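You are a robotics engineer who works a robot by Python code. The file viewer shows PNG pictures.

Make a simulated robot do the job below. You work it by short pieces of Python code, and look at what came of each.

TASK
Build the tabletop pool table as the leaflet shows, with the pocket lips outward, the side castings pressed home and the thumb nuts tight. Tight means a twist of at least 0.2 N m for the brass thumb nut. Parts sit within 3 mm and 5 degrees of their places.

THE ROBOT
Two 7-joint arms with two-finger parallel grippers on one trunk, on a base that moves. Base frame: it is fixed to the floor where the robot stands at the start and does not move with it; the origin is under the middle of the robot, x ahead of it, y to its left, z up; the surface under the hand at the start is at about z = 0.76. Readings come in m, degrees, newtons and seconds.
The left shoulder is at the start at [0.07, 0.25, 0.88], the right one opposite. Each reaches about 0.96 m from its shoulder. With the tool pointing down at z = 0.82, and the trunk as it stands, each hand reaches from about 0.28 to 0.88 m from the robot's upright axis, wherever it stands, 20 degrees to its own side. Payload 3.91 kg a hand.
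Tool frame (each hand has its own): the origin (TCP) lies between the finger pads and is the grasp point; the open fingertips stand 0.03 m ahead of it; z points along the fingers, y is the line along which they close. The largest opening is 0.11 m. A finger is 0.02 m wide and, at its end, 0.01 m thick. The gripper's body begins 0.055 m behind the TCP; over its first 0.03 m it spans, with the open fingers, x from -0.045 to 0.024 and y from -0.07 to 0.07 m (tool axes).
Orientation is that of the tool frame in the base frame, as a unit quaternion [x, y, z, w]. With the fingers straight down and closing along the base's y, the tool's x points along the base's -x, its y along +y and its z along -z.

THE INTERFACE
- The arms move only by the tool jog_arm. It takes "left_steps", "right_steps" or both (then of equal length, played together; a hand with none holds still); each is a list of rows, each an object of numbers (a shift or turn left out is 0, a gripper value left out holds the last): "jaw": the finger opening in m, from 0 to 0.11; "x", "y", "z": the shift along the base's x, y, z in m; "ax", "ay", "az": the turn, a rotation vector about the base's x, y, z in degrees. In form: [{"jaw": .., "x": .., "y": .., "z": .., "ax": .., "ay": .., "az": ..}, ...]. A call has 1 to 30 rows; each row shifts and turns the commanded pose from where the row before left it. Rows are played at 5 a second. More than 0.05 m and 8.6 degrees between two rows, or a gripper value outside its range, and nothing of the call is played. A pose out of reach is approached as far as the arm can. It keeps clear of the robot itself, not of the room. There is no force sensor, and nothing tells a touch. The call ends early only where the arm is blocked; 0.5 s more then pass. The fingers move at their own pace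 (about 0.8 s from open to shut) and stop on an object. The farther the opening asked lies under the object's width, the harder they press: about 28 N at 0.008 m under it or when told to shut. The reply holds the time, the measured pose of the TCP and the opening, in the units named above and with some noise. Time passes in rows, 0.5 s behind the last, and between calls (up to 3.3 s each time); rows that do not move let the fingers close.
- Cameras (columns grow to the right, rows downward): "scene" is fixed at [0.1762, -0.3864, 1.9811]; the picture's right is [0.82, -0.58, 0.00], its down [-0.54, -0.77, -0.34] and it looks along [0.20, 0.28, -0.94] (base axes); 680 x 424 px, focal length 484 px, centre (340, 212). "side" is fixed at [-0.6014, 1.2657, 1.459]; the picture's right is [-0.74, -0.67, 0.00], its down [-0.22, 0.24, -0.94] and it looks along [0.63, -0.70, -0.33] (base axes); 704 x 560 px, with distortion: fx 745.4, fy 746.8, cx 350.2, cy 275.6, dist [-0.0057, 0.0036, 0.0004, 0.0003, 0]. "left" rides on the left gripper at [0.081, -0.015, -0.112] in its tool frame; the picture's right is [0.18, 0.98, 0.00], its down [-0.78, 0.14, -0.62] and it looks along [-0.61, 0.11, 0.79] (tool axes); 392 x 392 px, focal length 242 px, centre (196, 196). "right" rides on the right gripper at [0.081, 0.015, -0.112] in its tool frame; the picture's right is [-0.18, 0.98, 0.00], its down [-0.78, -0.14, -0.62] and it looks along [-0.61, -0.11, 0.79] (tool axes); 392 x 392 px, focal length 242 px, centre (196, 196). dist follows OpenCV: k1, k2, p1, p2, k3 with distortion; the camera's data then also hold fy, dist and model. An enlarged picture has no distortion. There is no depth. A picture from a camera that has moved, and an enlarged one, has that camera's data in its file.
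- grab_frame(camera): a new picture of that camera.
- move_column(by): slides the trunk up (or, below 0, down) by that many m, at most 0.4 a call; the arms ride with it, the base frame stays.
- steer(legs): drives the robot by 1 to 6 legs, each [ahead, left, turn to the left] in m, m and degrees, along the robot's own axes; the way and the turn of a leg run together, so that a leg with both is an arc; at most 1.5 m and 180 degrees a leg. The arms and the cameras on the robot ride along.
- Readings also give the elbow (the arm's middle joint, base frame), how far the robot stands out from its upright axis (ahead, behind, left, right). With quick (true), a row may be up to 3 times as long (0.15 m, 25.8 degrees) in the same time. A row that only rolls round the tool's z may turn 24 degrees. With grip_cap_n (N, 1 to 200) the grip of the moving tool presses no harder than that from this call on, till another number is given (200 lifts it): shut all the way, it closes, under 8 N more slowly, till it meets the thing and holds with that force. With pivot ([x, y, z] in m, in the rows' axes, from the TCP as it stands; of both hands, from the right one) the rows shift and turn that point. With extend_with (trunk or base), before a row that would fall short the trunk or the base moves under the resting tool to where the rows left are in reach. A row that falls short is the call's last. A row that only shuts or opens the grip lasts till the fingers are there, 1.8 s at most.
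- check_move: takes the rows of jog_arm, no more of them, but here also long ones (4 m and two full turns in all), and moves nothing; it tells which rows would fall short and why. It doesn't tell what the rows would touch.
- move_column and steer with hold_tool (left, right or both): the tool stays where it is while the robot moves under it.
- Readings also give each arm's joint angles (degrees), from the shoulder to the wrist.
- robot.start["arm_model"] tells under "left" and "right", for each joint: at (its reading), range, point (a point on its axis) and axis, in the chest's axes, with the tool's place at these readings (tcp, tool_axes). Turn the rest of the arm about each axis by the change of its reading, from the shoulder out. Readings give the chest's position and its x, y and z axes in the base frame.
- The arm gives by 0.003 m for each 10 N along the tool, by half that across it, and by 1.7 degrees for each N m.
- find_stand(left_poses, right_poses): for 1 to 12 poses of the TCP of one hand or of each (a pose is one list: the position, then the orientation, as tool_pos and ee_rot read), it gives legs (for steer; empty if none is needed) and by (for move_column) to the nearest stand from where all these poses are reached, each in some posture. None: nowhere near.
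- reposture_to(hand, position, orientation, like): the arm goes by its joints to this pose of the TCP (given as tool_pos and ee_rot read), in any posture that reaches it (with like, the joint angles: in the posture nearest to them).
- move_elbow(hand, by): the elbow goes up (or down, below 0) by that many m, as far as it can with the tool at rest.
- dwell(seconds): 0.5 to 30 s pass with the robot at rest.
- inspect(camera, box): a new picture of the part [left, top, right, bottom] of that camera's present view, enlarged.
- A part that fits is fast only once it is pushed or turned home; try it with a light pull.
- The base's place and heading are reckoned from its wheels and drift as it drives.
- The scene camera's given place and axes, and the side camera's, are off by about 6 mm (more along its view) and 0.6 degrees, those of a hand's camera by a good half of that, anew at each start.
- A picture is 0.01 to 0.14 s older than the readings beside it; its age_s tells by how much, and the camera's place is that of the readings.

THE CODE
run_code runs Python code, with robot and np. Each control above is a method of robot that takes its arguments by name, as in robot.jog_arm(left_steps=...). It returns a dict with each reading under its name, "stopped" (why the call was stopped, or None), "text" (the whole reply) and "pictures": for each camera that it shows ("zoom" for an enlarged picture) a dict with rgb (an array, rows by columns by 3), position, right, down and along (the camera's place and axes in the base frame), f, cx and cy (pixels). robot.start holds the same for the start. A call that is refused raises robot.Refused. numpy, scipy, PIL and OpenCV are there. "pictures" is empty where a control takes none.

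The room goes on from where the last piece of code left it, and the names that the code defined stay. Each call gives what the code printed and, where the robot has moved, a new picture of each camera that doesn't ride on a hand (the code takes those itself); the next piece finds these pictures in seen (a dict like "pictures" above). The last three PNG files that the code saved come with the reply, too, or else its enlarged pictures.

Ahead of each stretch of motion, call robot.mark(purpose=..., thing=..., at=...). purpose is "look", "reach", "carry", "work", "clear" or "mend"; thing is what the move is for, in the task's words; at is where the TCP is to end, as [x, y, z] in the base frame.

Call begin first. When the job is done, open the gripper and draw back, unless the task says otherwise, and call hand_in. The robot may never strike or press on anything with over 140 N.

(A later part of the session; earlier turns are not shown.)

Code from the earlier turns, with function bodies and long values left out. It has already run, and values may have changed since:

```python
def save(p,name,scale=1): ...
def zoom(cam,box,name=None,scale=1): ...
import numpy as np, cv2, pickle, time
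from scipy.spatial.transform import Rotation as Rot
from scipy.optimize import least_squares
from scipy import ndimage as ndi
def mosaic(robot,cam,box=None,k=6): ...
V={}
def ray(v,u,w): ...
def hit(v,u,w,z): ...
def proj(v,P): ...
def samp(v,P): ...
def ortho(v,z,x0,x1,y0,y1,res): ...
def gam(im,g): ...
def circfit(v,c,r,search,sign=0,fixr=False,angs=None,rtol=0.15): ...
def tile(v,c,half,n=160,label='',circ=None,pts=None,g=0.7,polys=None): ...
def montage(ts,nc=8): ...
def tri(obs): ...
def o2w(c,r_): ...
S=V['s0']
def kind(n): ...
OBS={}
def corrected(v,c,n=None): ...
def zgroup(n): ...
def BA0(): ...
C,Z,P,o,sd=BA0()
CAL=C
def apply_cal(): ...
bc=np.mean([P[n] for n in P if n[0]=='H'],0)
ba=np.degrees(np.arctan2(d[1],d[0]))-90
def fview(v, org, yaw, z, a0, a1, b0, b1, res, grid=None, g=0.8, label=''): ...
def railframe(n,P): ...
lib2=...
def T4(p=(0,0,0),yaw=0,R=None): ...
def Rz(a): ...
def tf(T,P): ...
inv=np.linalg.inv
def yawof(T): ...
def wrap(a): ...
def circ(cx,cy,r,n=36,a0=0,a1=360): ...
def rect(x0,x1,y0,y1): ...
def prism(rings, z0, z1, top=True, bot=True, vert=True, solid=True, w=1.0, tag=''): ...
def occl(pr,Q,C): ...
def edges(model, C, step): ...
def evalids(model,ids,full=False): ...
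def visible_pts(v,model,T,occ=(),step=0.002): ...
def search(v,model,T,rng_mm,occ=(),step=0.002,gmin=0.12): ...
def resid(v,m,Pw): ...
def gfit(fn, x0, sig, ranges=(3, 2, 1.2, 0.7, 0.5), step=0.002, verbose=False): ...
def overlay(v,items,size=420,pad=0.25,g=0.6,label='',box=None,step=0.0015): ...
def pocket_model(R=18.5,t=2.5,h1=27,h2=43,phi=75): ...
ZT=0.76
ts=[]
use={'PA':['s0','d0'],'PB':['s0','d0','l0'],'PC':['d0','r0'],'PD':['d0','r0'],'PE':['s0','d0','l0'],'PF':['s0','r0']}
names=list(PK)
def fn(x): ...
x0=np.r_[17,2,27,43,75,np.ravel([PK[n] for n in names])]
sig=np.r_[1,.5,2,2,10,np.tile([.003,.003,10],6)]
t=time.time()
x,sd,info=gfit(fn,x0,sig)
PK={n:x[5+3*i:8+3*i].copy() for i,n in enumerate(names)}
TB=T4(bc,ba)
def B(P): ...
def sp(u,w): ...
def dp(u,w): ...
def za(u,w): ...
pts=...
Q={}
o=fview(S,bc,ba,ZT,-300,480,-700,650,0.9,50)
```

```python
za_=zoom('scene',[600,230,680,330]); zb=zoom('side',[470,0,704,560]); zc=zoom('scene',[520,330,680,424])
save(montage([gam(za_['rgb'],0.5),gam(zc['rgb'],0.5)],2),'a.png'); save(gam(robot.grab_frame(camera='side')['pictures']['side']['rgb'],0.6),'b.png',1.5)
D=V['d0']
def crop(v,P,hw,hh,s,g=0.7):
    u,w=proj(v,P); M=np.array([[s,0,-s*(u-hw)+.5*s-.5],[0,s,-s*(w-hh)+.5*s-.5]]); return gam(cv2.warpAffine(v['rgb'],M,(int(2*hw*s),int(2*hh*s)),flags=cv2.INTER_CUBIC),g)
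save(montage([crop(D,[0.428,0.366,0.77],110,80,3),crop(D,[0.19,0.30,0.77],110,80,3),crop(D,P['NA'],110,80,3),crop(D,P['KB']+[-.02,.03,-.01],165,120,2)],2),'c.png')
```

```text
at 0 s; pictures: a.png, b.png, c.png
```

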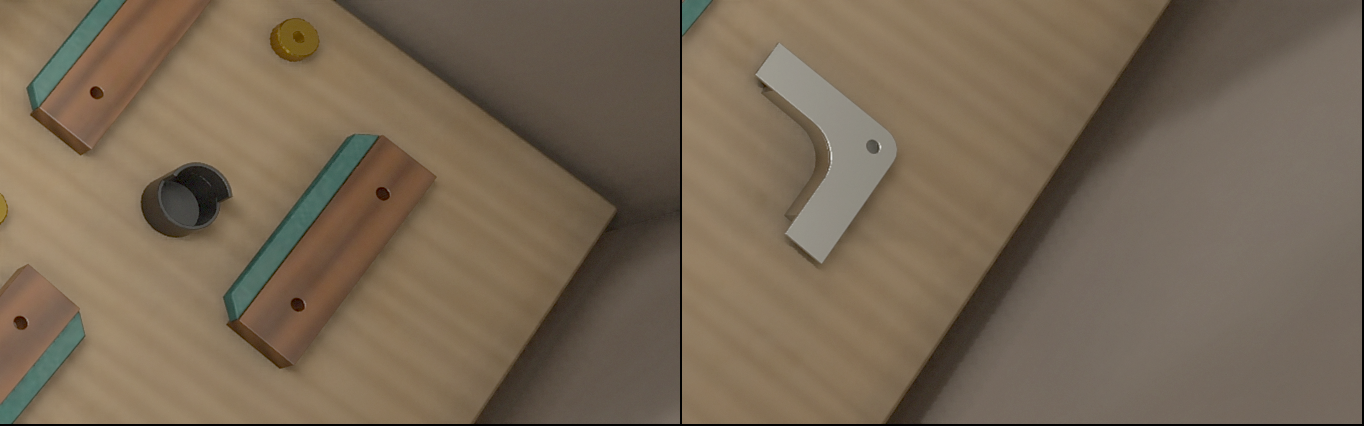

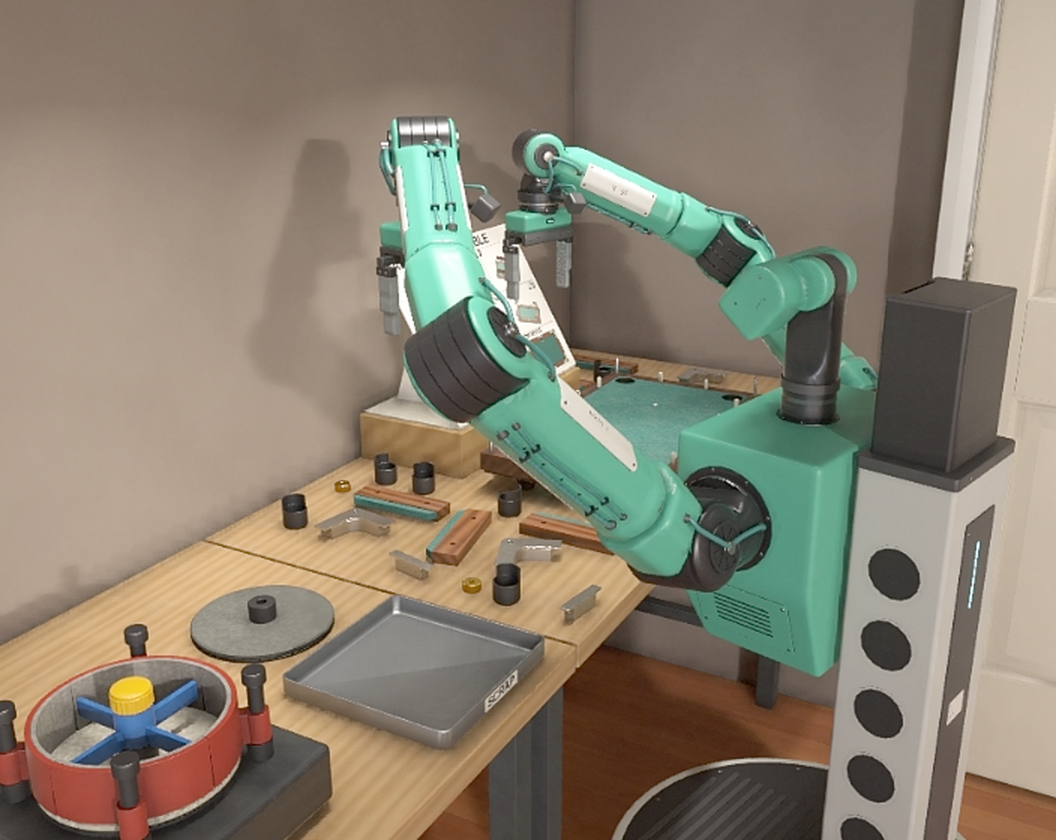

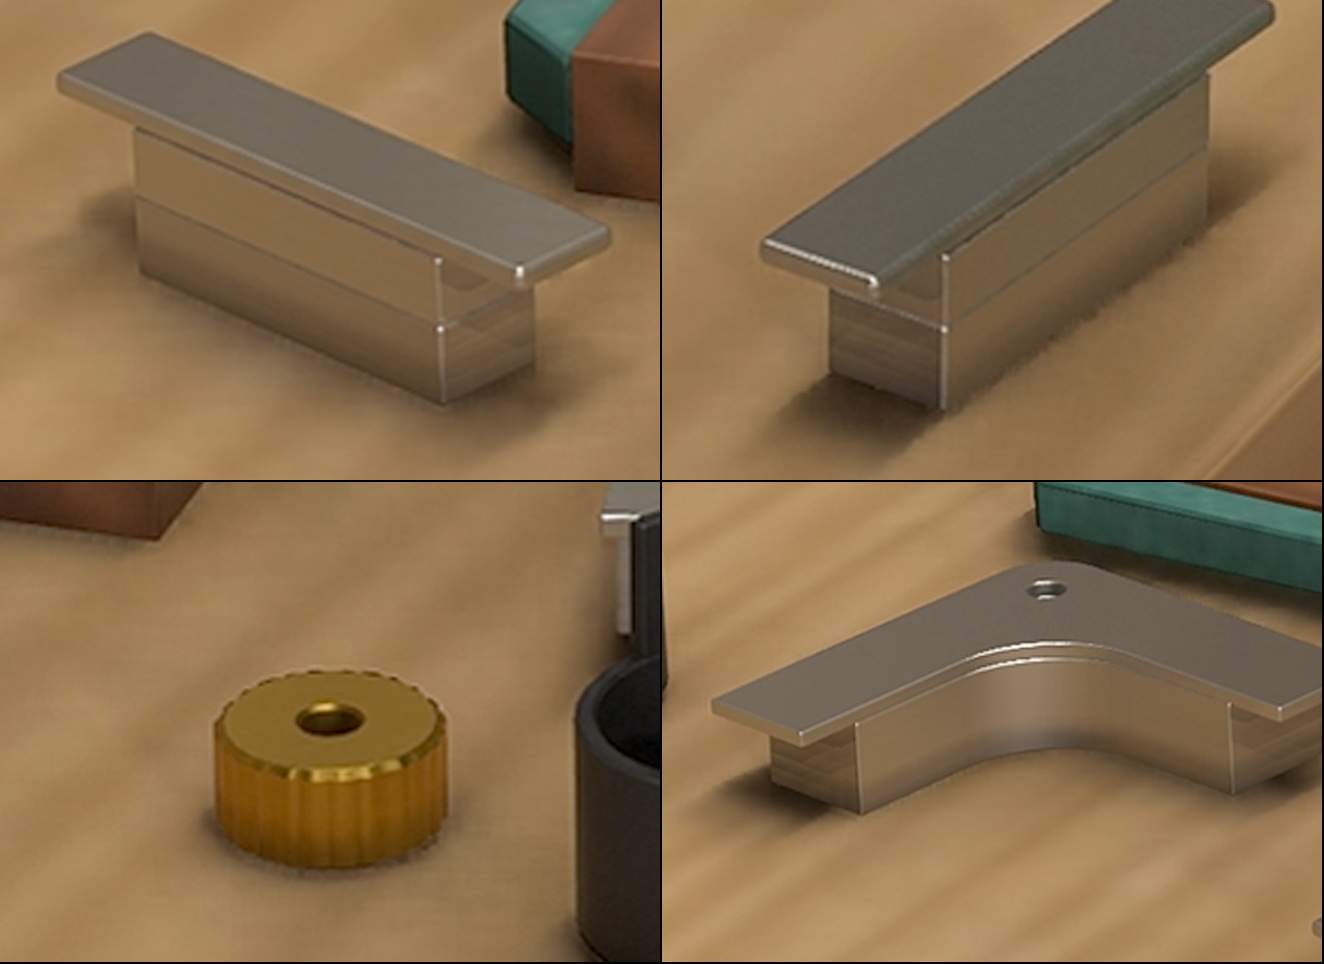

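```python
def asview(p,cam):
    R=np.stack([p['right'],p['down'],p['along']],1); u,_,vt=np.linalg.svd(R)
    v=dict(cam=cam,rgb=p['rgb'],pos0=np.array(p['position']),R0=u@vt,f=p['f'],cx=p['cx'],cy=p['cy']); return corrected(v,CAL[cam])
v1=asview(za_,'scene'); d1=ray(v1,660,216); v2=asview(robot.start['pictures']['side'],'side'); d2=ray(v2,573/1.5,300/1.5)
t=np.linalg.solve(np.c_[d1[:2],-d2[:2]],v2['pos'][:2]-v1['pos'][:2]); print('room corner',B(v1['pos']+d1*t[0]))
print('wall foot',B(hit(v2,1000/1.5,783/1.5,0)),B(hit(v2,800/1.5,700/1.5,0)),'leg',B(hit(v2,768/1.5,708/1.5,0)))
lib3=r'''
def rail_model(L=75.75,a0=-18,a1=20,a2=32,h=18,c0=5,c1=17,Lc=65.5,r=4.1):
    return [prism([rect(a0,a1,-L,L),circ(0,45,r,20)[::-1],circ(0,-45,r,20)[::-1]],0,h),
            prism([[[a1,-L+.75],[a2,-Lc],[a2,Lc],[a1,L-.75]]],c0,c1,bot=False,w=0.7)]
def Lpoly(L,o,i,rf):
    # hole at origin, outward diagonal = (+1,+1)
    return np.r_[[[o,-L]],circ(0,0,o,12,0,90),[[-L,o],[-L,-i]],circ(-i-rf,-i-rf,rf,14,0,90)[::-1],[[-i,-L]]]
def corner_model(L=70.5,Lb=58,o=13,i=10.5,rf=21.5,h=21.5,r=3.7):
    hole=circ(0,0,r,20)[::-1]
    return [prism([Lpoly(L,o,i,rf),hole],h-3,h,bot=False),prism([Lpoly(Lb,o,i,rf),hole],0,h-3,top=False,w=0.6)]
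def side_model(L=37.5,Lb=25.5,w=7.5,h=21.5):
    return [prism([rect(-w,w,-L,L)],h-3,h,bot=False),prism([rect(-w,w,-Lb,Lb)],0,h-3,top=False,w=0.6)]
def nut_model(R=12.5,h=12,r=3.6):
    return [prism([circ(0,0,R,36),circ(0,0,r,20)[::-1]],0.5,h)]
def pocket_model(R=18.4,t=2.3,h1=27.2,h2=43.4,phi=74.5):
    return [prism([circ(0,0,R,48),circ(0,0,R-t,48)[::-1]],2,h1),
            prism([np.r_[circ(0,0,R,20,-phi,phi),circ(0,0,R-t,20,-phi,phi)[::-1]]],h1,h2,bot=False)]
SG=[(1,1),(1,-1),(-1,1),(-1,-1)]
def bed_model(A=150,Bh=250,fa=127.6,fb=226,ha=105,hb=204.8,hm=114,hr=19.4,da=132,db=102.5,de=232,dr=3.5,dh=15,sa=137,sb=237,sr=3,sh=32,pa=142,pb=14,pr=2.5,ph=7):
    holes=[circ(s*ha,t*hb,hr,36)[::-1] for s,t in SG]+[circ(s*hm,0,hr,36)[::-1] for s in (1,-1)]
    m=[prism([rect(-A,A,-Bh,Bh)]+holes,-27,0,bot=False,vert=False,tag='slab'),prism([rect(-fa,fa,-fb,fb)],-0.01,0,bot=False,vert=False,solid=False,tag='felt'),
       prism([circ(0,-100,3.2,16)],-0.01,0,bot=False,vert=False,solid=False,tag='spot')]
    for s,t in SG:
        for c in [(s*da,t*(db-45)),(s*da,t*(db+45)),(s*45,t*de)]: m.append(prism([circ(*c,dr,24)],0,dh,tag='dowel',w=0.8))
        m.append(prism([circ(s*sa,t*sb,sr,24)],0,sh,tag='stud',w=0.6)); m.append(prism([circ(s*pa,t*pb,pr,24)],0,ph,tag='pin',w=0.5))
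    return m
def finger_model(gap):
    # tool frame
    g=gap*500; m=[]
    for s in (1,-1):
        y=sorted([s*g,s*(g+11)]); m.append(prism([rect(-10.8,10.8,*y)],0,30.5))
        y=sorted([s*g,s*(g+18)]); m.append(prism([rect(-11,11,*y)],-45,4))
        y=sorted([s*g,s*(g+22)]); m.append(prism([rect(-14,14,*y)],-60,-40))
    m.append(prism([rect(-45,25,-72,72)],-110,-54)); return m
'''
open('lib3.py','w').write(lib3); exec(lib3)
import inspect as _i
def defaults(f): return {k:p.default for k,p in _i.signature(f).parameters.items()}
bd=defaults(bed_model)
def fn(x):
    mo=bed_model(*x[4:]); T=T4(x[:3],x[3]); return [(V[k],mo,T,()) for k in ['s0','l0','r0','d0']]
x,sd,info=gfit(fn,np.r_[bc,ba,list(bd.values())],np.r_[.001,.001,.0005,.2,[1.]*len(bd)],ranges=(2,1,0.6))
print(x[:4],info); print({k:(round(a,2),round(b,2)) for k,a,b in zip(bd,x[4:].tolist(),sd[4:].tolist())})
it=fn(x)
def ovat(v,items,Pw,half,size=300,g=0.6,label=''):
    u=proj(v,Pw); h=half*v['f']/((np.array(Pw)-v['pos'])@v['R'][:,2]); return overlay(v,items,size=size,g=g,label=label,box=[*(u-h),*(u+h)])
TB=T4(x[:3],x[3]); mo=it[0][1]
save(montage([ovat(V[k],[(mo,TB,())],tf(TB,np.array(p)/1000),h) for k,p,h in [('r0',(140,0,4),.025),('r0',(132,-57,8),.02),('r0',(137,237,15),.025),('d0',(137,-237,15),.025),('d0',(45,-232,8),.02),('s0',(-142,0,4),.025),('l0',(137,237,15),.025),('l0',(45,232,8),.02)]],4),'a.png')
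```

```text
room corner [ 0.4109 -0.5928  0.785 ]
wall foot [-0.6249 -0.4962  0.    ] [-0.1839 -0.5927  0.    ] leg [-0.1294 -0.5262  0.    ]
[ 0.4618 -0.1691  0.8298 13.2194] [(2662, 2110, 0.12), (388, 380, 0.19), (1045, 1005, 0.1), (2560, 1186, 0.2)]
{'A': (149.46, 0.02), 'Bh': (249.31, 0.03), 'fa': (127.51, 0.02), 'fb': (225.28, 0.04), 'ha': (104.69, 0.04), 'hb': (204.49, 0.04), 'hm': (113.61, 0.07), 'hr': (19.0, 0.03), 'da': (131.76, 0.05), 'db': (101.95, 0.06), 'de': (231.45, 0.09), 'dr': (3.5, 0.03), 'dh': (15.53, 0.12), 'sa': (136.71, 0.07), 'sb': (236.44, 0.09), 'sr': (2.82, 0.05), 'sh': (31.92, 0.25), 'pa': (142.05, 0.15), 'pb': (13.97, 0.15), 'pr': (1.27, 0.11), 'ph': (7.29, 0.53)}
at 0 s; pictures: a.png
```

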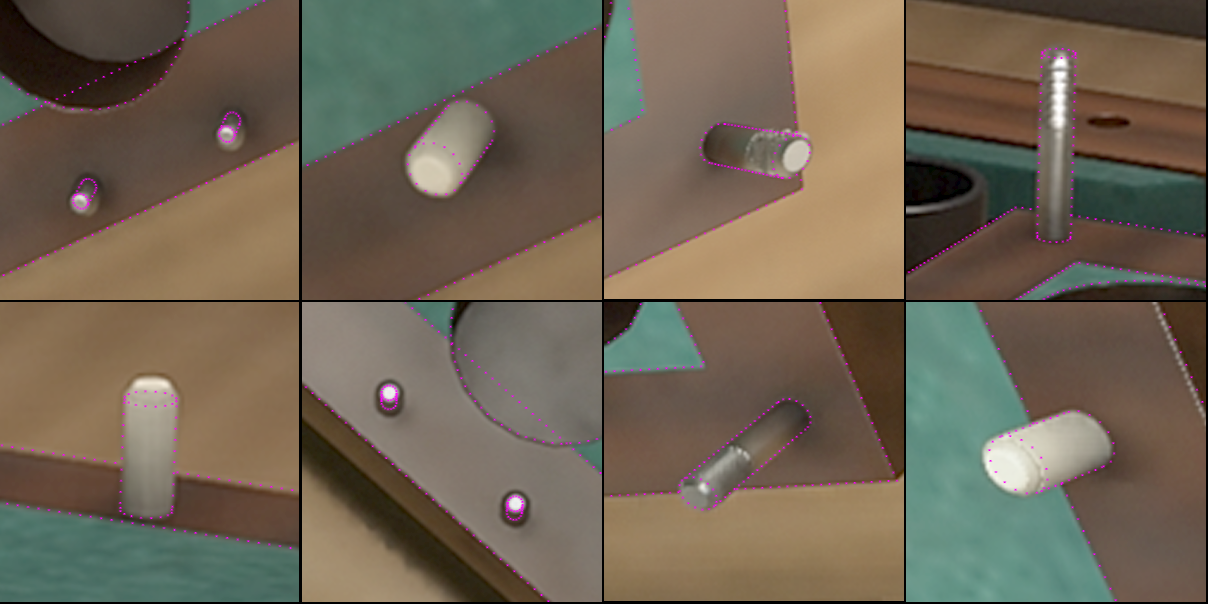

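```python
ZT=0.7600
def W(a,b,z=0.): return np.r_[tf(TB,[a,b,0])[:2],z]
ba=yawof(TB); bc=TB[:3,3].copy()
parts={}
cush={'A':-1,'B':0,'C':1,'D':-1,'E':1,'F':1}
for n in 'ABCDEF':
    c,a=railframe(n,P)
    if n!='B': a=ba+90*cush[n]+wrap(2*(a-ba-90))/2
    parts['R'+n]=[c[0],c[1],a]
parts.update({'KA':[*P['KA'][:2],ba-22],'KB':[*P['KB'][:2],ba-9-45+45-0],'KC':[*P['KC'][:2],ba-87-0],'KD':[*P['KD'][:2],ba-90]})
# corner frame: legs run along -x and -y of the part frame
parts['KA'][2]=ba-68; parts['KB'][2]=ba-99; parts['KC'][2]=ba+183; parts['KD'][2]=ba-91
parts['SA']=[0.4275,0.366,-1+90]; parts['SB']=[*W(-0.160,0.509)[:2],ba-8]
for n in 'ABC': parts['N'+n]=[*P['N'+n][:2],0]
parts['ND']=[*W(0.372,-0.378)[:2],0]
MOD={'R':rail_model(),'K':corner_model(),'S':side_model(),'N':nut_model(),'P':pocket_model()}
def show_parts(ns,vs,size=240):
    return montage([overlay(V[k],[(MOD[n[0]],T4([*parts[n][:2],ZT],parts[n][2]),())],size=size,label=n) for n in ns for k in vs],6)
for n in parts:
    fn=lambda x:[(S,MOD[n[0]],T4([x[0],x[1],ZT],x[2]),())]
    x,sd,info=gfit(fn,parts[n],[.004,.004,4 if n[0]!='N' else 0.01],ranges=(6,4,2,1,0.6)); parts[n]=x; print(n,x,B(np.r_[x[:2],0])[:2],wrap(x[2]-ba).round(1),info)
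save(show_parts(list(parts),['s0']),'a.png')
```

```text
RA [  0.3354   0.1411 -76.5977] [-0.0521  0.3308] -89.8 [(361, 356, 0.07)]
RB [ 0.4454  0.2499 25.7102] [0.0799 0.4117] 12.5 [(424, 421, 0.15)]
RC [  0.6006   0.2289 105.256 ] [0.2261 0.3556] 92.0 [(429, 426, 0.17)]
RD [  0.6081  -0.4933 -79.3342] [ 0.0683 -0.3491] -92.6 [(429, 428, 0.3)]
RE [  0.8267  -0.3992 102.1548] [ 0.3026 -0.3074] 88.9 [(353, 353, 0.25)]
RF [  0.8346  -0.5604 101.7468] [ 0.2734 -0.4662] 88.5 [(354, 347, 0.14)]
KA [  0.3651   0.2367 -54.015 ] [-0.0014  0.4172] -67.2 [(269, 267, 0.1)]
KB [  0.6061   0.3157 -85.4732] [0.2513 0.4389] -98.7 [(267, 263, 0.21)]
KC [  0.4419  -0.5274 197.0651] [-0.1013 -0.3442] -176.2 [(268, 264, 0.07)]
KD [  0.6445  -0.6313 -76.8091] [ 0.0722 -0.4917] -90.0 [(249, 248, 0.07)]
SA [ 0.4282  0.3661 91.1866] [0.0897 0.5286] 78.0 [(145, 135, 0.12)]
SB [0.1914 0.2938 5.6114] [-0.1574  0.5124] -7.6 [(142, 127, 0.16)]
NA [ 0.3351  0.3439 -0.    ] [-0.006   0.5283] -13.2 [(85, 83, 0.25)]
NB [ 0.7236  0.245  -0.    ] [0.3496 0.3432] -13.2 [(85, 85, 0.26)]
NC [ 0.6847 -0.4229 -0.    ] [ 0.159 -0.298] -13.2 [(85, 84, 0.18)]
ND [ 0.9107 -0.4536 -0.    ] [ 0.3719 -0.3796] -13.2 [(86, 84, 0.18)]
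at 0 s; pictures: a.png
```

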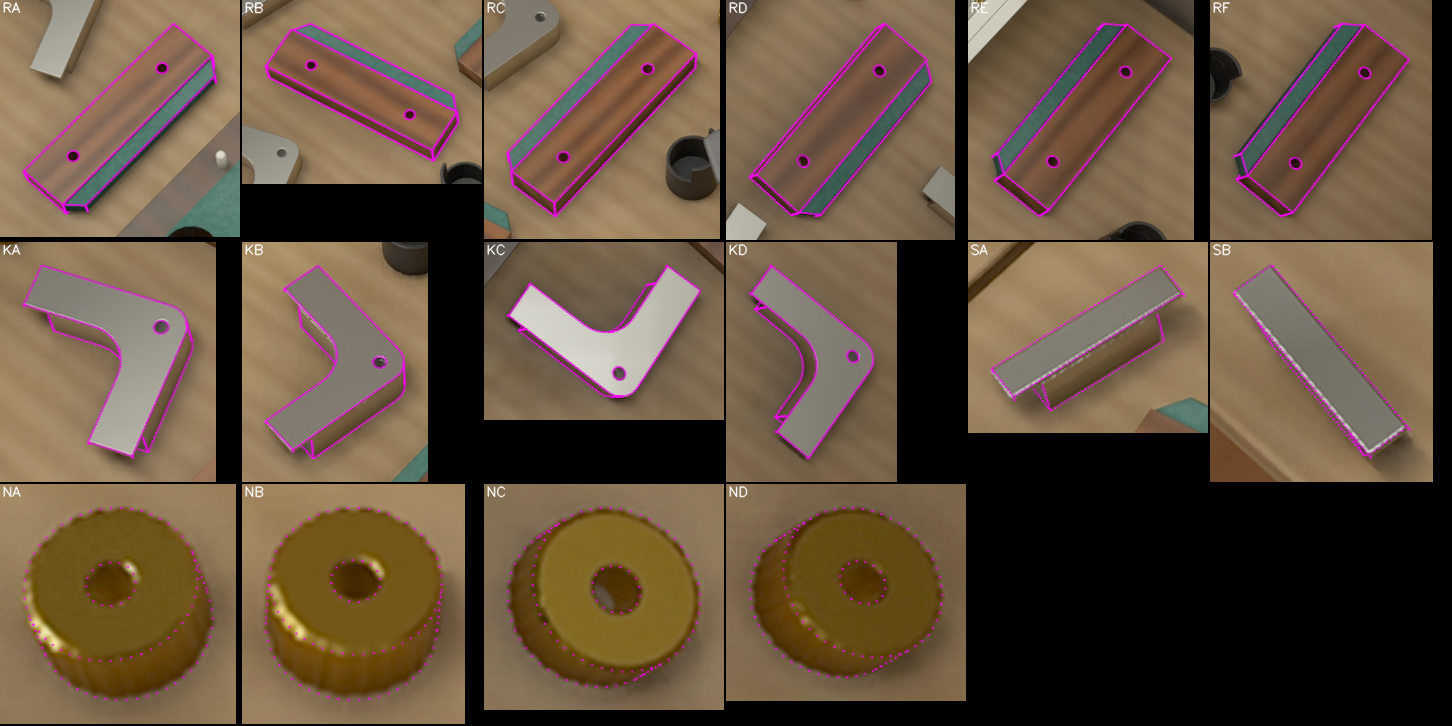

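```python
rd=defaults(rail_model)
for n in ['RA','RB','RC','RD','RE','RF']:
    vs=['s0']+(['l0','d0'] if n in('RB','RC') else [])
    fn=lambda x:[(V[k],rail_model(*x[3:]),T4([x[0],x[1],ZT],x[2]),()) for k in vs]
    x,sd,info=gfit(fn,np.r_[parts[n],list(rd.values())],[.002,.002,1,3,1,1,1,.3,1,1,3,.3],ranges=(4,2,1,0.6)); print(n,x[:3],x[3:].round(2),info)
kd=defaults(corner_model)
for n in ['KA','KB','KC','KD']:
    vs=['s0']+(['l0','d0'] if n in('KA','KB') else [])
    fn=lambda x:[(V[k],corner_model(*x[3:]),T4([x[0],x[1],ZT],x[2]),()) for k in vs]
    x,sd,info=gfit(fn,np.r_[parts[n],list(kd.values())],[.002,.002,1,2,2,1,1,2,.5,.3],ranges=(2,1,0.6)); print(n,x[:3],x[3:].round(2),info)
for n in ['SA','SB']:
    vs=['s0','d0']+(['l0'] if n=='SA' else [])
    fn=lambda x:[(V[k],side_model(*x[3:]),T4([x[0],x[1],ZT],x[2]),()) for k in vs]
    x,sd,info=gfit(fn,np.r_[parts[n],list(defaults(side_model).values())],[.002,.002,1,2,2,1,.5],ranges=(2,1,0.6)); print(n,x[:3],x[3:].round(2),info)
for n in ['NA','NB']:
    fn=lambda x:[(V[k],nut_model(*x[2:]),T4([x[0],x[1],ZT],0),()) for k in ['s0','d0','l0']]
    x,sd,info=gfit(fn,np.r_[parts[n][:2],list(defaults(nut_model).values())],[.002,.002,1,1,.5],ranges=(2,1,0.6)); print(n,x[:2],x[2:].round(2),info)
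# leaflet, straightened
e1=Rz(ba)@[0,-1,0]; bl=W(0.2125,0.2135,0.844); tl=W(0.368,0.2135,1.101); e2=(tl-bl); Lh=np.linalg.norm(e2); e2/=Lh
uu,ww=np.meshgrid(np.arange(0,0.428,0.0003),np.arange(Lh,0,-0.0003)); save(gam(samp(S,bl+uu[...,None]*e1+ww[...,None]*e2),0.8),'a.png')
```

```text
RA [  0.3354   0.1409 -76.6021] [ 75.76 -18.06  19.78  31.73  18.     5.    16.91  66.01   4.03] [(359, 354, 0.05)]
RB [ 0.4454  0.2498 25.7672] [ 75.7  -17.79  19.89  31.84  17.88   5.    16.47  66.16   4.02] [(424, 423, 0.17), (421, 420, 0.09), (424, 422, 0.09)]
RC [  0.6006   0.2286 105.2483] [ 75.65 -17.75  20.28  31.53  18.05   5.    16.58  66.46   3.97] [(425, 424, 0.12), (349, 345, 0.19), (362, 352, 0.14)]
RD [  0.608   -0.4931 -79.3604] [ 75.61 -17.61  19.74  31.03  18.19   5.    16.77  66.65   4.16] [(426, 424, 0.09)]
RE [  0.8269  -0.3991 102.2545] [ 75.78 -17.68  19.74  32.8   17.67   5.    16.61  64.78   4.03] [(349, 346, 0.06)]
RF [  0.8347  -0.5602 101.7494] [ 75.64 -18.17  20.89  33.98  17.72   5.    16.58  63.23   4.06] [(352, 338, 0.05)]
KA [  0.3655   0.2368 -54.0057] [70.73 57.68 12.83 10.65 22.   21.46  3.7 ] [(268, 264, 0.13), (183, 178, 0.09), (276, 242, 0.13)]
KB [  0.6055   0.3154 -85.9123] [70.91 57.57 12.88 10.18 23.1  21.71  3.54] [(266, 261, 0.21), (242, 239, 0.26), (276, 268, 0.11)]
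KC [  0.4418  -0.5276 197.0913] [70.52 57.73 12.74 10.78 21.23 21.6   3.76] [(268, 266, 0.04)]
KD [  0.6448  -0.6315 -76.8189] [70.55 57.71 12.79 10.7  21.66 21.17  3.73] [(249, 248, 0.05)]
SA [ 0.4277  0.3659 91.2411] [37.82 24.97  6.89 21.09] [(143, 141, 0.09), (149, 148, 0.1), (138, 134, 0.23)]
SB [0.1908 0.2937 5.6207] [37.22 25.79  7.17 21.47] [(139, 127, 0.12), (150, 144, 0.12)]
NA [0.335  0.3439] [11.71 12.47  3.67] [(81, 70, 0.38), (81, 77, 0.12), (76, 76, 0.05)]
NB [0.7238 0.245 ] [12.6  11.55  3.25] [(85, 85, 0.15), (86, 86, 0.13), (85, 85, 0.24)]
at 0 s; pictures: a.png
```

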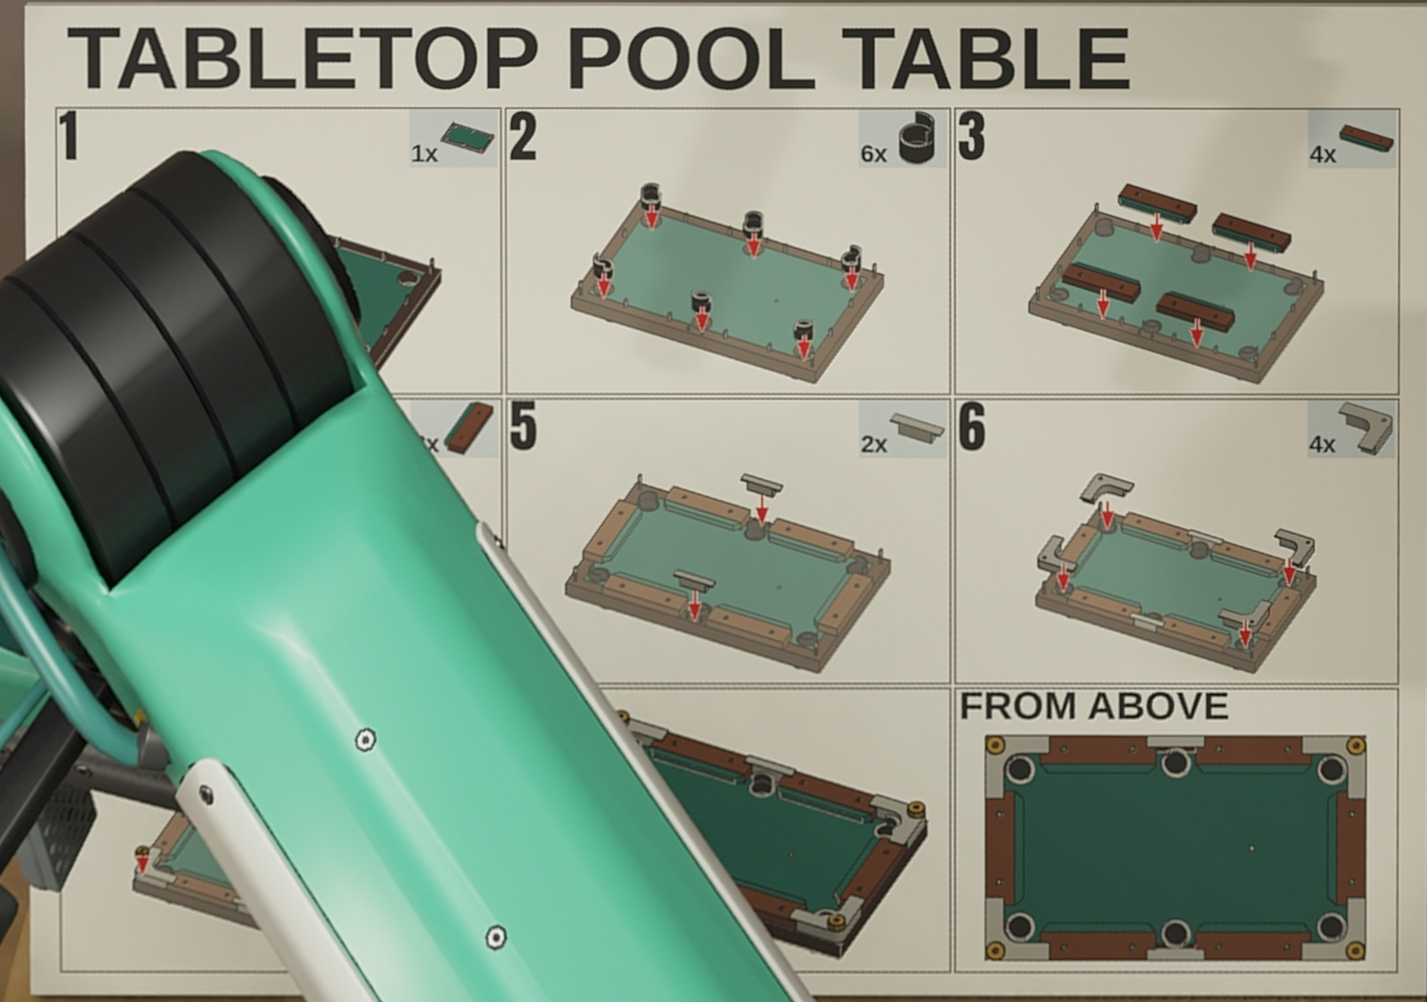

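```python
lib4=r'''
R0=np.diag([-1.,1,-1])
def toolT(p,psi,tilt=None):
    R=Rz(psi)@R0
    if tilt is not None: R=Rot.from_rotvec(np.radians(tilt)).as_matrix()@R
    return T4(p,R=R)
def psiof(T): return yawof(T4(R=T[:3,:3]@R0))
def rod(a,t):
    K=np.array([[0,-a[2],a[1]],[a[2],0,-a[0]],[-a[1],a[0],0]]); return np.eye(3)+np.sin(t)*K+(1-np.cos(t))*K@K
class Arm:
    def __init__(s,m):
        s.at=np.array(m['at']); s.rg=np.array(m['range']); s.p=np.array(m['point']); s.ax=np.array(m['axis']); s.ax/=np.linalg.norm(s.ax,axis=1)[:,None]
        R=np.array(m['tool_axes']).T; u,_,vt=np.linalg.svd(R); s.T0=T4(m['tcp'],R=u@vt)
    def fk(s,q):
        R=np.eye(3); t=np.zeros(3); ps=[]; axs=[]
        for i in range(7):
            ps.append(R@s.p[i]+t); axs.append(R@s.ax[i]); Ri=rod(s.ax[i],np.radians(q[i]-s.at[i])); t=t+R@(s.p[i]-Ri@s.p[i]); R=R@Ri
        return T4(t,R=R)@s.T0,np.array(ps),np.array(axs)
    def ik(s,T,q,n=60,null=None,lim=True):
        q=np.array(q,float)
        for it in range(n):
            Tc,ps,axs=s.fk(q); e=np.r_[T[:3,3]-Tc[:3,3],0.3*Rot.from_matrix(T[:3,:3]@Tc[:3,:3].T).as_rotvec()]
            if np.linalg.norm(e)<2e-5 and (null is None or it>3): break
            J=np.r_[np.cross(axs,Tc[:3,3]-ps).T,0.3*axs.T]; free=np.ones(7)
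            for _ in range(3):
                Jf=J*free; Ji=Jf.T@inv(Jf@Jf.T+1e-4*np.eye(6)); dq=np.degrees(Ji@e)
                if null is not None and it<3: dq+=free*((np.eye(7)-Ji@Jf)@null(q))
                dq*=min(1,15/(np.abs(dq).max()+1e-9))
                hitl=((q+dq>s.rg[:,1])&(q>=s.rg[:,1]-1e-6))|((q+dq<s.rg[:,0])&(q<=s.rg[:,0]+1e-6))
                if not lim or not (hitl&(free>0)).any(): break
                free[hitl]=0
            q=q+dq
            if lim: q=np.clip(q,s.rg[:,0],s.rg[:,1])
        return q,np.linalg.norm(e)
'''
open('lib4.py','w').write(lib4); exec(lib4)
ARM={h:Arm(robot.start['arm_model'][h]) for h in ['left','right']}
A=ARM['right']
for j4 in [2,5,10,15,20,30,40,60,90,120,135,144]:
    q=A.at.copy(); q[3]=j4; T_,ps,_=A.fk(q); print(j4,np.linalg.norm(ps[5]-ps[1]).round(4),end=' | ')
print(); 
for h in ARM:
    T_,ps,axs=ARM[h].fk(np.zeros(7)); print(h,ps.round(3).tolist(),axs.round(2).tolist(),T_.round(3))
def qt(T): return [*map(float,T[:3,3]),*map(float,Rot.from_matrix(T[:3,:3]).as_quat())]
Lp=[toolT(W(a,b,z),ba+ps) for a,b,z in [(0.35,0.343,0.793),(0.328,0.484,0.82),(-0.157,0.512,0.805),(-0.137,0.237,0.885),(-0.142,0,0.877),(0.142,0,0.877)] for ps in [0]]
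Rp=[toolT(W(a,b,z),ba+ps) for a,b,z in [(0.34,-0.37,0.793),(0.273,-0.466,0.793),(-0.137,-0.237,0.885),(-0.1,-0.344,0.805)] for ps in [0]]
r=robot.find_stand(left_poses=[qt(T) for T in Lp],right_poses=[qt(T) for T in Rp]); print(r['text'])
```

```text
2 0.7705 | 5 0.771 | 10 0.7705 | 15 0.7686 | 20 0.7652 | 30 0.7541 | 40 0.7373 | 60 0.687 | 90 0.5732 | 120 0.4205 | 135 0.3328 | 144 0.2775 | 
left [[0.067, 0.174, 0.001], [0.067, 0.249, 0.001], [0.067, 0.249, -0.119], [0.088, 0.249, -0.399], [0.069, 0.25, -0.518], [0.07, 0.25, -0.769], [0.07, 0.25, -0.824]] [[0.0, -1.0, -0.0], [1.0, -0.0, 0.0], [-0.0, -0.0, 1.0], [-0.0, -1.0, -0.0], [-0.0, -0.0, 1.0], [-0.0, -1.0, -0.0], [-0.0, -0.0, 1.0]] [[-1.     0.     0.003  0.07 ]
 [ 0.     1.     0.001  0.25 ]
 [-0.003  0.001 -1.    -0.959]
 [ 0.     0.     0.     1.   ]]
right [[0.067, -0.175, 0.0], [0.067, -0.251, 0.0], [0.067, -0.251, -0.12], [0.088, -0.251, -0.4], [0.069, -0.25, -0.518], [0.07, -0.25, -0.77], [0.07, -0.25, -0.825]] [[0.0, -1.0, -0.0], [-1.0, -0.0, -0.0], [0.0, 0.0, -1.0], [-0.0, -1.0, -0.0], [0.0, 0.0, -1.0], [-0.0, -1.0, -0.0], [0.0, 0.0, -1.0]] [[-1.     0.     0.003  0.07 ]
 [ 0.     1.     0.001 -0.25 ]
 [-0.003  0.001 -1.    -0.96 ]
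 [ 0.     0.     0.     1.   ]]
legs: [[0.3, -0.3, 0.0], [0.0, 0.0, 15.0]]
by: 0.5
at 0 s; pictures: scene, side
```

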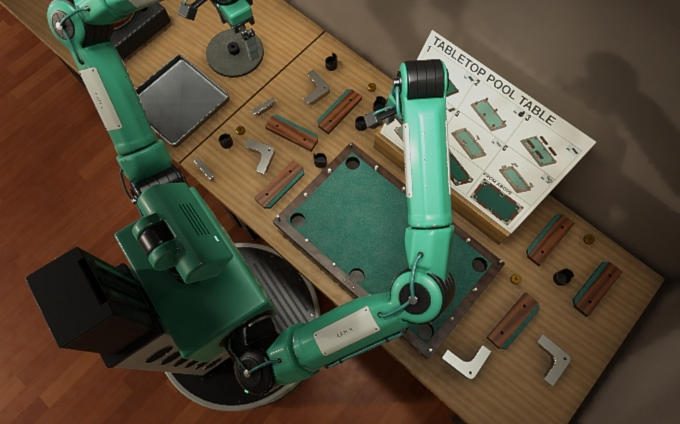

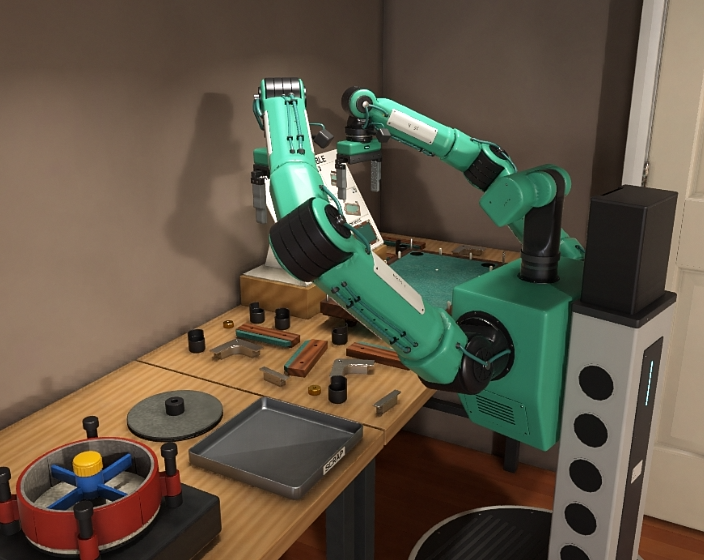

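```python
def readT(r,h): return T4(r[h+'_tool_pos'],R=Rot.from_quat(r[h+'_ee_rot']).as_matrix())
def camT(v,raw=True): return T4(v['pos0'],R=v['R0']) if raw else T4(v['pos'],R=v['R'])
for k,h in (('l0','left'),('r0','right')):
    X=inv(readT(robot.start,h))@camT(V[k]); print(h,X.round(4))
print(robot.start['left_tool_pos'],robot.start['left_ee_rot'],robot.start['right_ee_rot'])
ts=[]
for k,h in (('l0','left'),('r0','right')):
    Tt=readT(robot.start,h); g=robot.start[h+'_finger_gap']/2
    for s in (1,-1):
        zz,xx=np.meshgrid(np.arange(-0.03,0.04,0.0001),np.arange(0.018,-0.018,-0.0001))
        o=gam(samp(V[k],tf(Tt,np.stack([xx,0*xx+s*g,zz],-1))),0.6).copy()
        for x_ in (80,280): cv2.line(o,(0,x_),(700,x_),(255,255,0),1)
        cv2.line(o,(600,0),(600,360),(255,255,0),1); cv2.line(o,(300,0),(300,360),(255,255,0),1); ts.append(o)
save(montage(ts,2),'a.png')
```

```text
left [[ 0.1791 -0.7747 -0.6065  0.0817]
 [ 0.9838  0.1419  0.1092 -0.0161]
 [ 0.0015 -0.6162  0.7876 -0.1103]
 [ 0.      0.      0.      1.    ]]
right [[-0.1768 -0.7754 -0.6062  0.0795]
 [ 0.9842 -0.1405 -0.1074  0.0131]
 [-0.0019 -0.6156  0.788  -0.1123]
 [ 0.      0.      0.      1.    ]]
[0.408, 0.3405, 1.134] [0.0, 1.0, 0.0, -0.001] [0.001, 1.0, -0.001, -0.001]
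at 0 s; pictures: a.png
```

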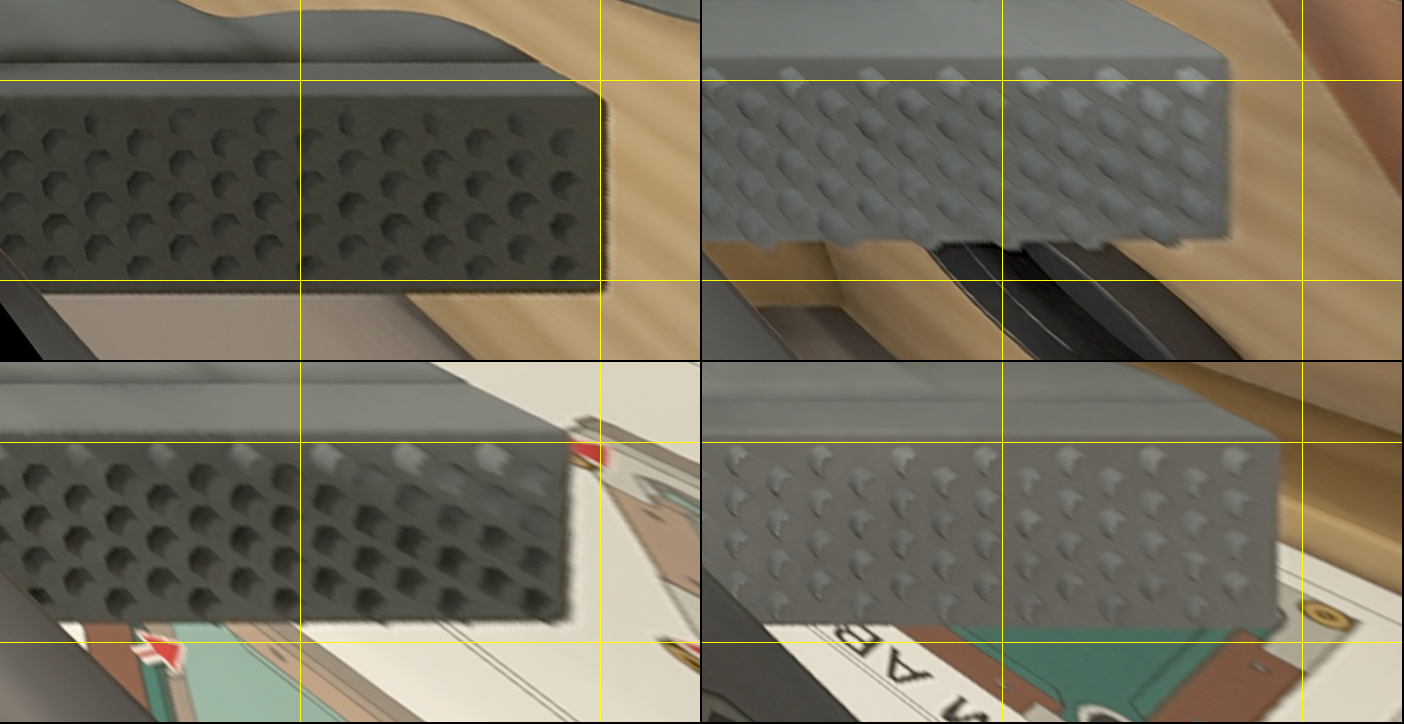

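```python
Tt=readT(robot.start,'right')
gm=[prism([rect(-17,17,-60,60)],-76,-55),prism([rect(-45,24,-58,58)],-110,-76),prism([circ(0,0,36,24)],-150,-110),prism([rect(-10,10,55,65)],0,30),prism([rect(-10,10,-65,-55)],0,30)]
V['d0b']=mosaic(robot,'side',[225,70,425,230]); V['d0b']['pos0']=V['d0b']['pos'].copy(); V['d0b']['R0']=V['d0b']['R'].copy(); apply_cal()
a=overlay(V['d0b'],[(gm,Tt,())],size=700,pad=0.7,step=0.002)
lm=[prism([rect(206,412,-214,214)],-70,10)]
b=overlay(V['d0'],[(lm,TB,())],size=700,box=[380,400,1080,1150],step=0.004)
save(montage([a,b],2),'a.png')
print(B(hit(D,*dp(403,568),0.844)),B(hit(D,*dp(306,606),0.844)))
```

```text
[0.3929 0.1207 0.844 ] [0.4019 0.2094 0.844 ]
at 0 s; pictures: a.png
```

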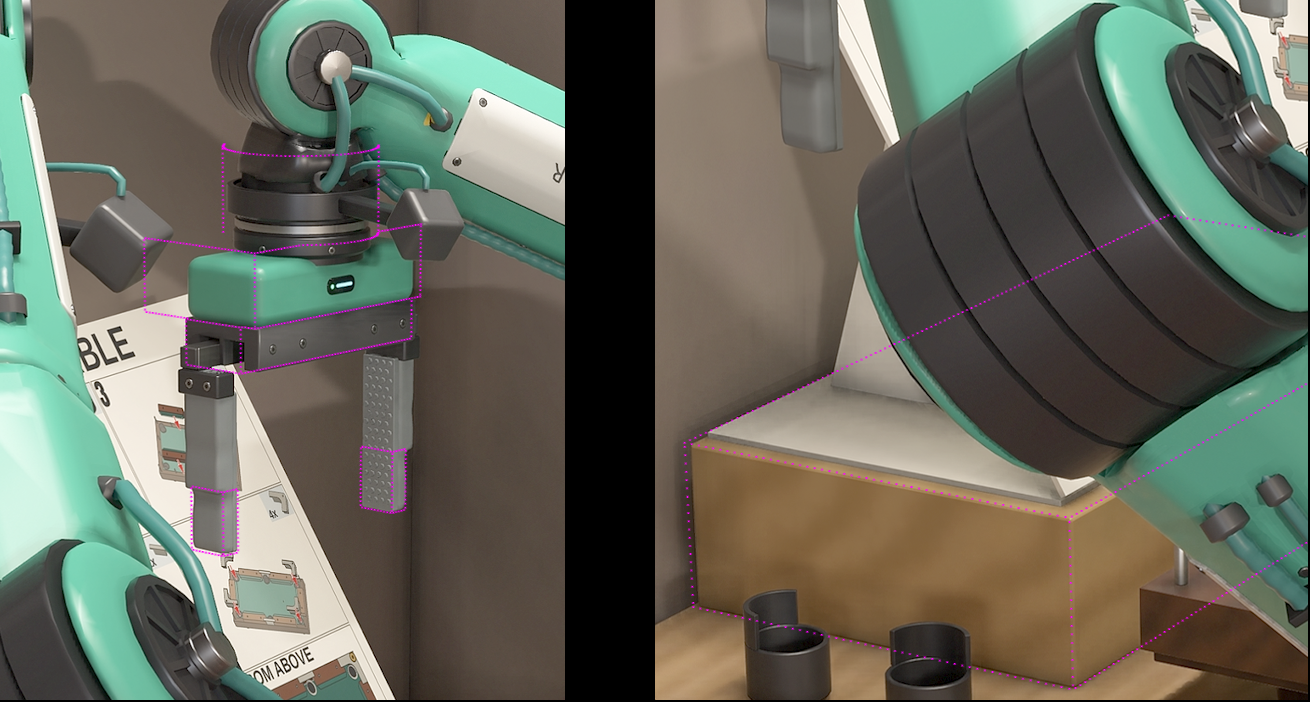

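```python
pickle.dump(dict(V=V,CAL=CAL,P=P,parts=parts,PK=PK,TB=TB,OBS=OBS),open('state0.pkl','wb'))
goal=W(-0.455,0.11)[:2]-np.array([0.0005,0.0022]); th=np.radians(ba)
Vm=np.array([[np.sin(th),-(1-np.cos(th))],[1-np.cos(th),np.sin(th)]])/th
leg=np.linalg.solve(Vm,goal); print(goal,leg,ba)
rt=np.r_[W(-0.455,0.11)[:2]+(Rz(ba)@[0.574,-0.058,0])[:2],1.083]
robot.mark(purpose='reach',thing='pocket (stand square to the table so that all parts are in reach)',at=[float(a) for a in rt])
LAST=robot.steer(legs=[[float(leg[0]),float(leg[1]),float(ba)]]); print(LAST['text'])
```

```text
[-0.0068 -0.1682] [-0.0262 -0.1667] 13.219416773831568
time_s: 1.8
left_tool_pos: [0.312, 0.2597, 1.1353]
left_ee_rot: [-0.114, 0.993, 0.0, -0.001]
left_finger_gap: 0.11
left_joint angles: [168.2, 47.4, -127.1, 91.9, 138.5, -115.3, 38.6]
left_elbow: [0.0094, 0.3874, 1.1501]
right_tool_pos: [0.5656, -0.0881, 1.0843]
right_ee_rot: [-0.115, 0.993, -0.002, -0.001]
right_finger_gap: 0.1098
right_joint angles: [125.6, 14.8, -85.1, 66.2, -61.9, 115.3, -120.6]
right_elbow: [0.4474, -0.3977, 1.1095]
trunk travel left (down, up): [-0.315, 0.625]
robot x, y, heading: [-0.0094, -0.1636, 13.3]
stands out: [0.63, 0.29, 0.621, 0.409]
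chest position: [-0.0043, -0.1622, 0.8801]
chest axes: [[0.9736, 0.2284, -0.003], [-0.2284, 0.9736, -0.0006], [0.0028, 0.0013, 1.0]]
at 2 s; pictures: scene, side
```

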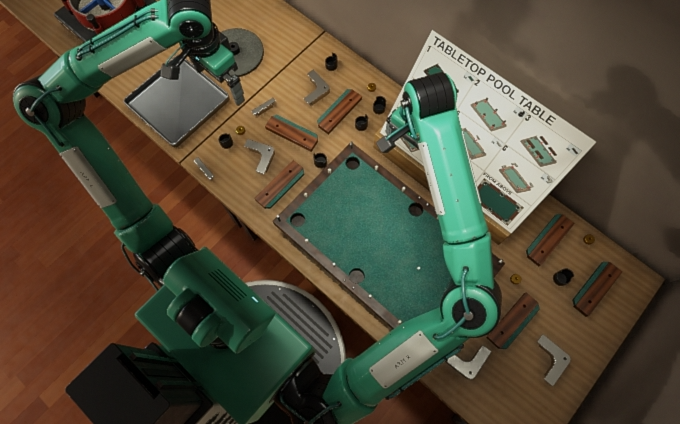

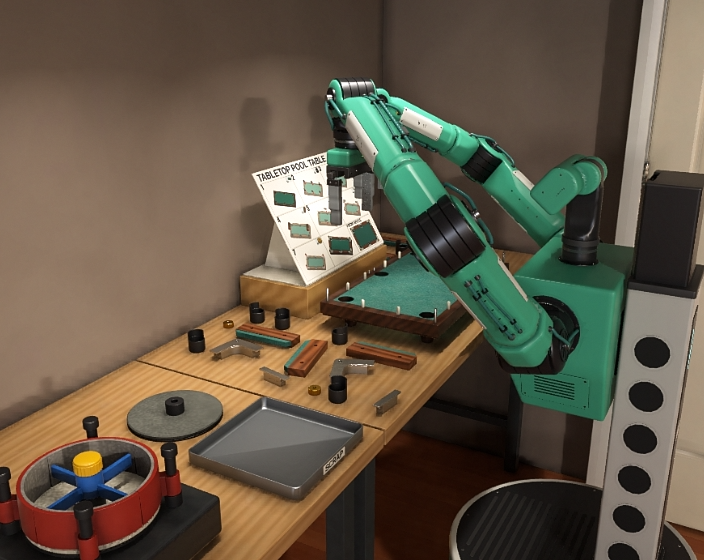

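```python
def take(key,cam,box=None,k=None):
    k=k or (6 if cam in('scene','side') else 3)
    if box is None and cam in('left','right'): box=[0,0,392,260]
    v=mosaic(robot,cam,box,k); v['pos0']=v['pos'].copy(); v['R0']=v['R'].copy(); v['rd']={a:b for a,b in LAST.items() if a not in('pictures','text')}
    V[key]=v; return v
for k in ['s0','d0','d0b','l0','r0']: V[k]['rd']={a:b for a,b in robot.start.items() if a not in('pictures','text','arm_model')}
take('l1','left',k=4); take('r1','right',k=4); take('s1','scene',[170,20,680,424]); take('d1','side',[170,150,540,440])
for k in ['l0','l1','r0','r1']:
    h=V[k]['cam']; X=inv(readT(V[k]['rd'],h))@camT(V[k]); print(k,X[:3,3]*1000,Rot.from_matrix(X[:3,:3]).as_rotvec(degrees=True))
print(V['s1']['pos0'],V['s0']['pos0'])
save(montage([V['l1']['rgb'],V['r1']['rgb']],2),'a.png',0.45)
save(V['d1']['rgb'][600:1400,800:2000],'b.png')
```

```text
l0 [  81.7208  -16.1    -110.3368] [-31.5631 -26.4506  76.5102]
l1 [  80.674   -15.2395 -111.3433] [-31.5332 -26.4544  76.4081]
r0 [  79.4513   13.1167 -112.268 ] [-27.7609 -33.0047  96.1146]
r1 [  80.2439   14.6592 -111.4596] [-27.7831 -33.0765  96.2254]
[ 0.1762 -0.3864  1.9811] [ 0.1762 -0.3864  1.9811]
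at 2 s; pictures: a.png, b.png
```

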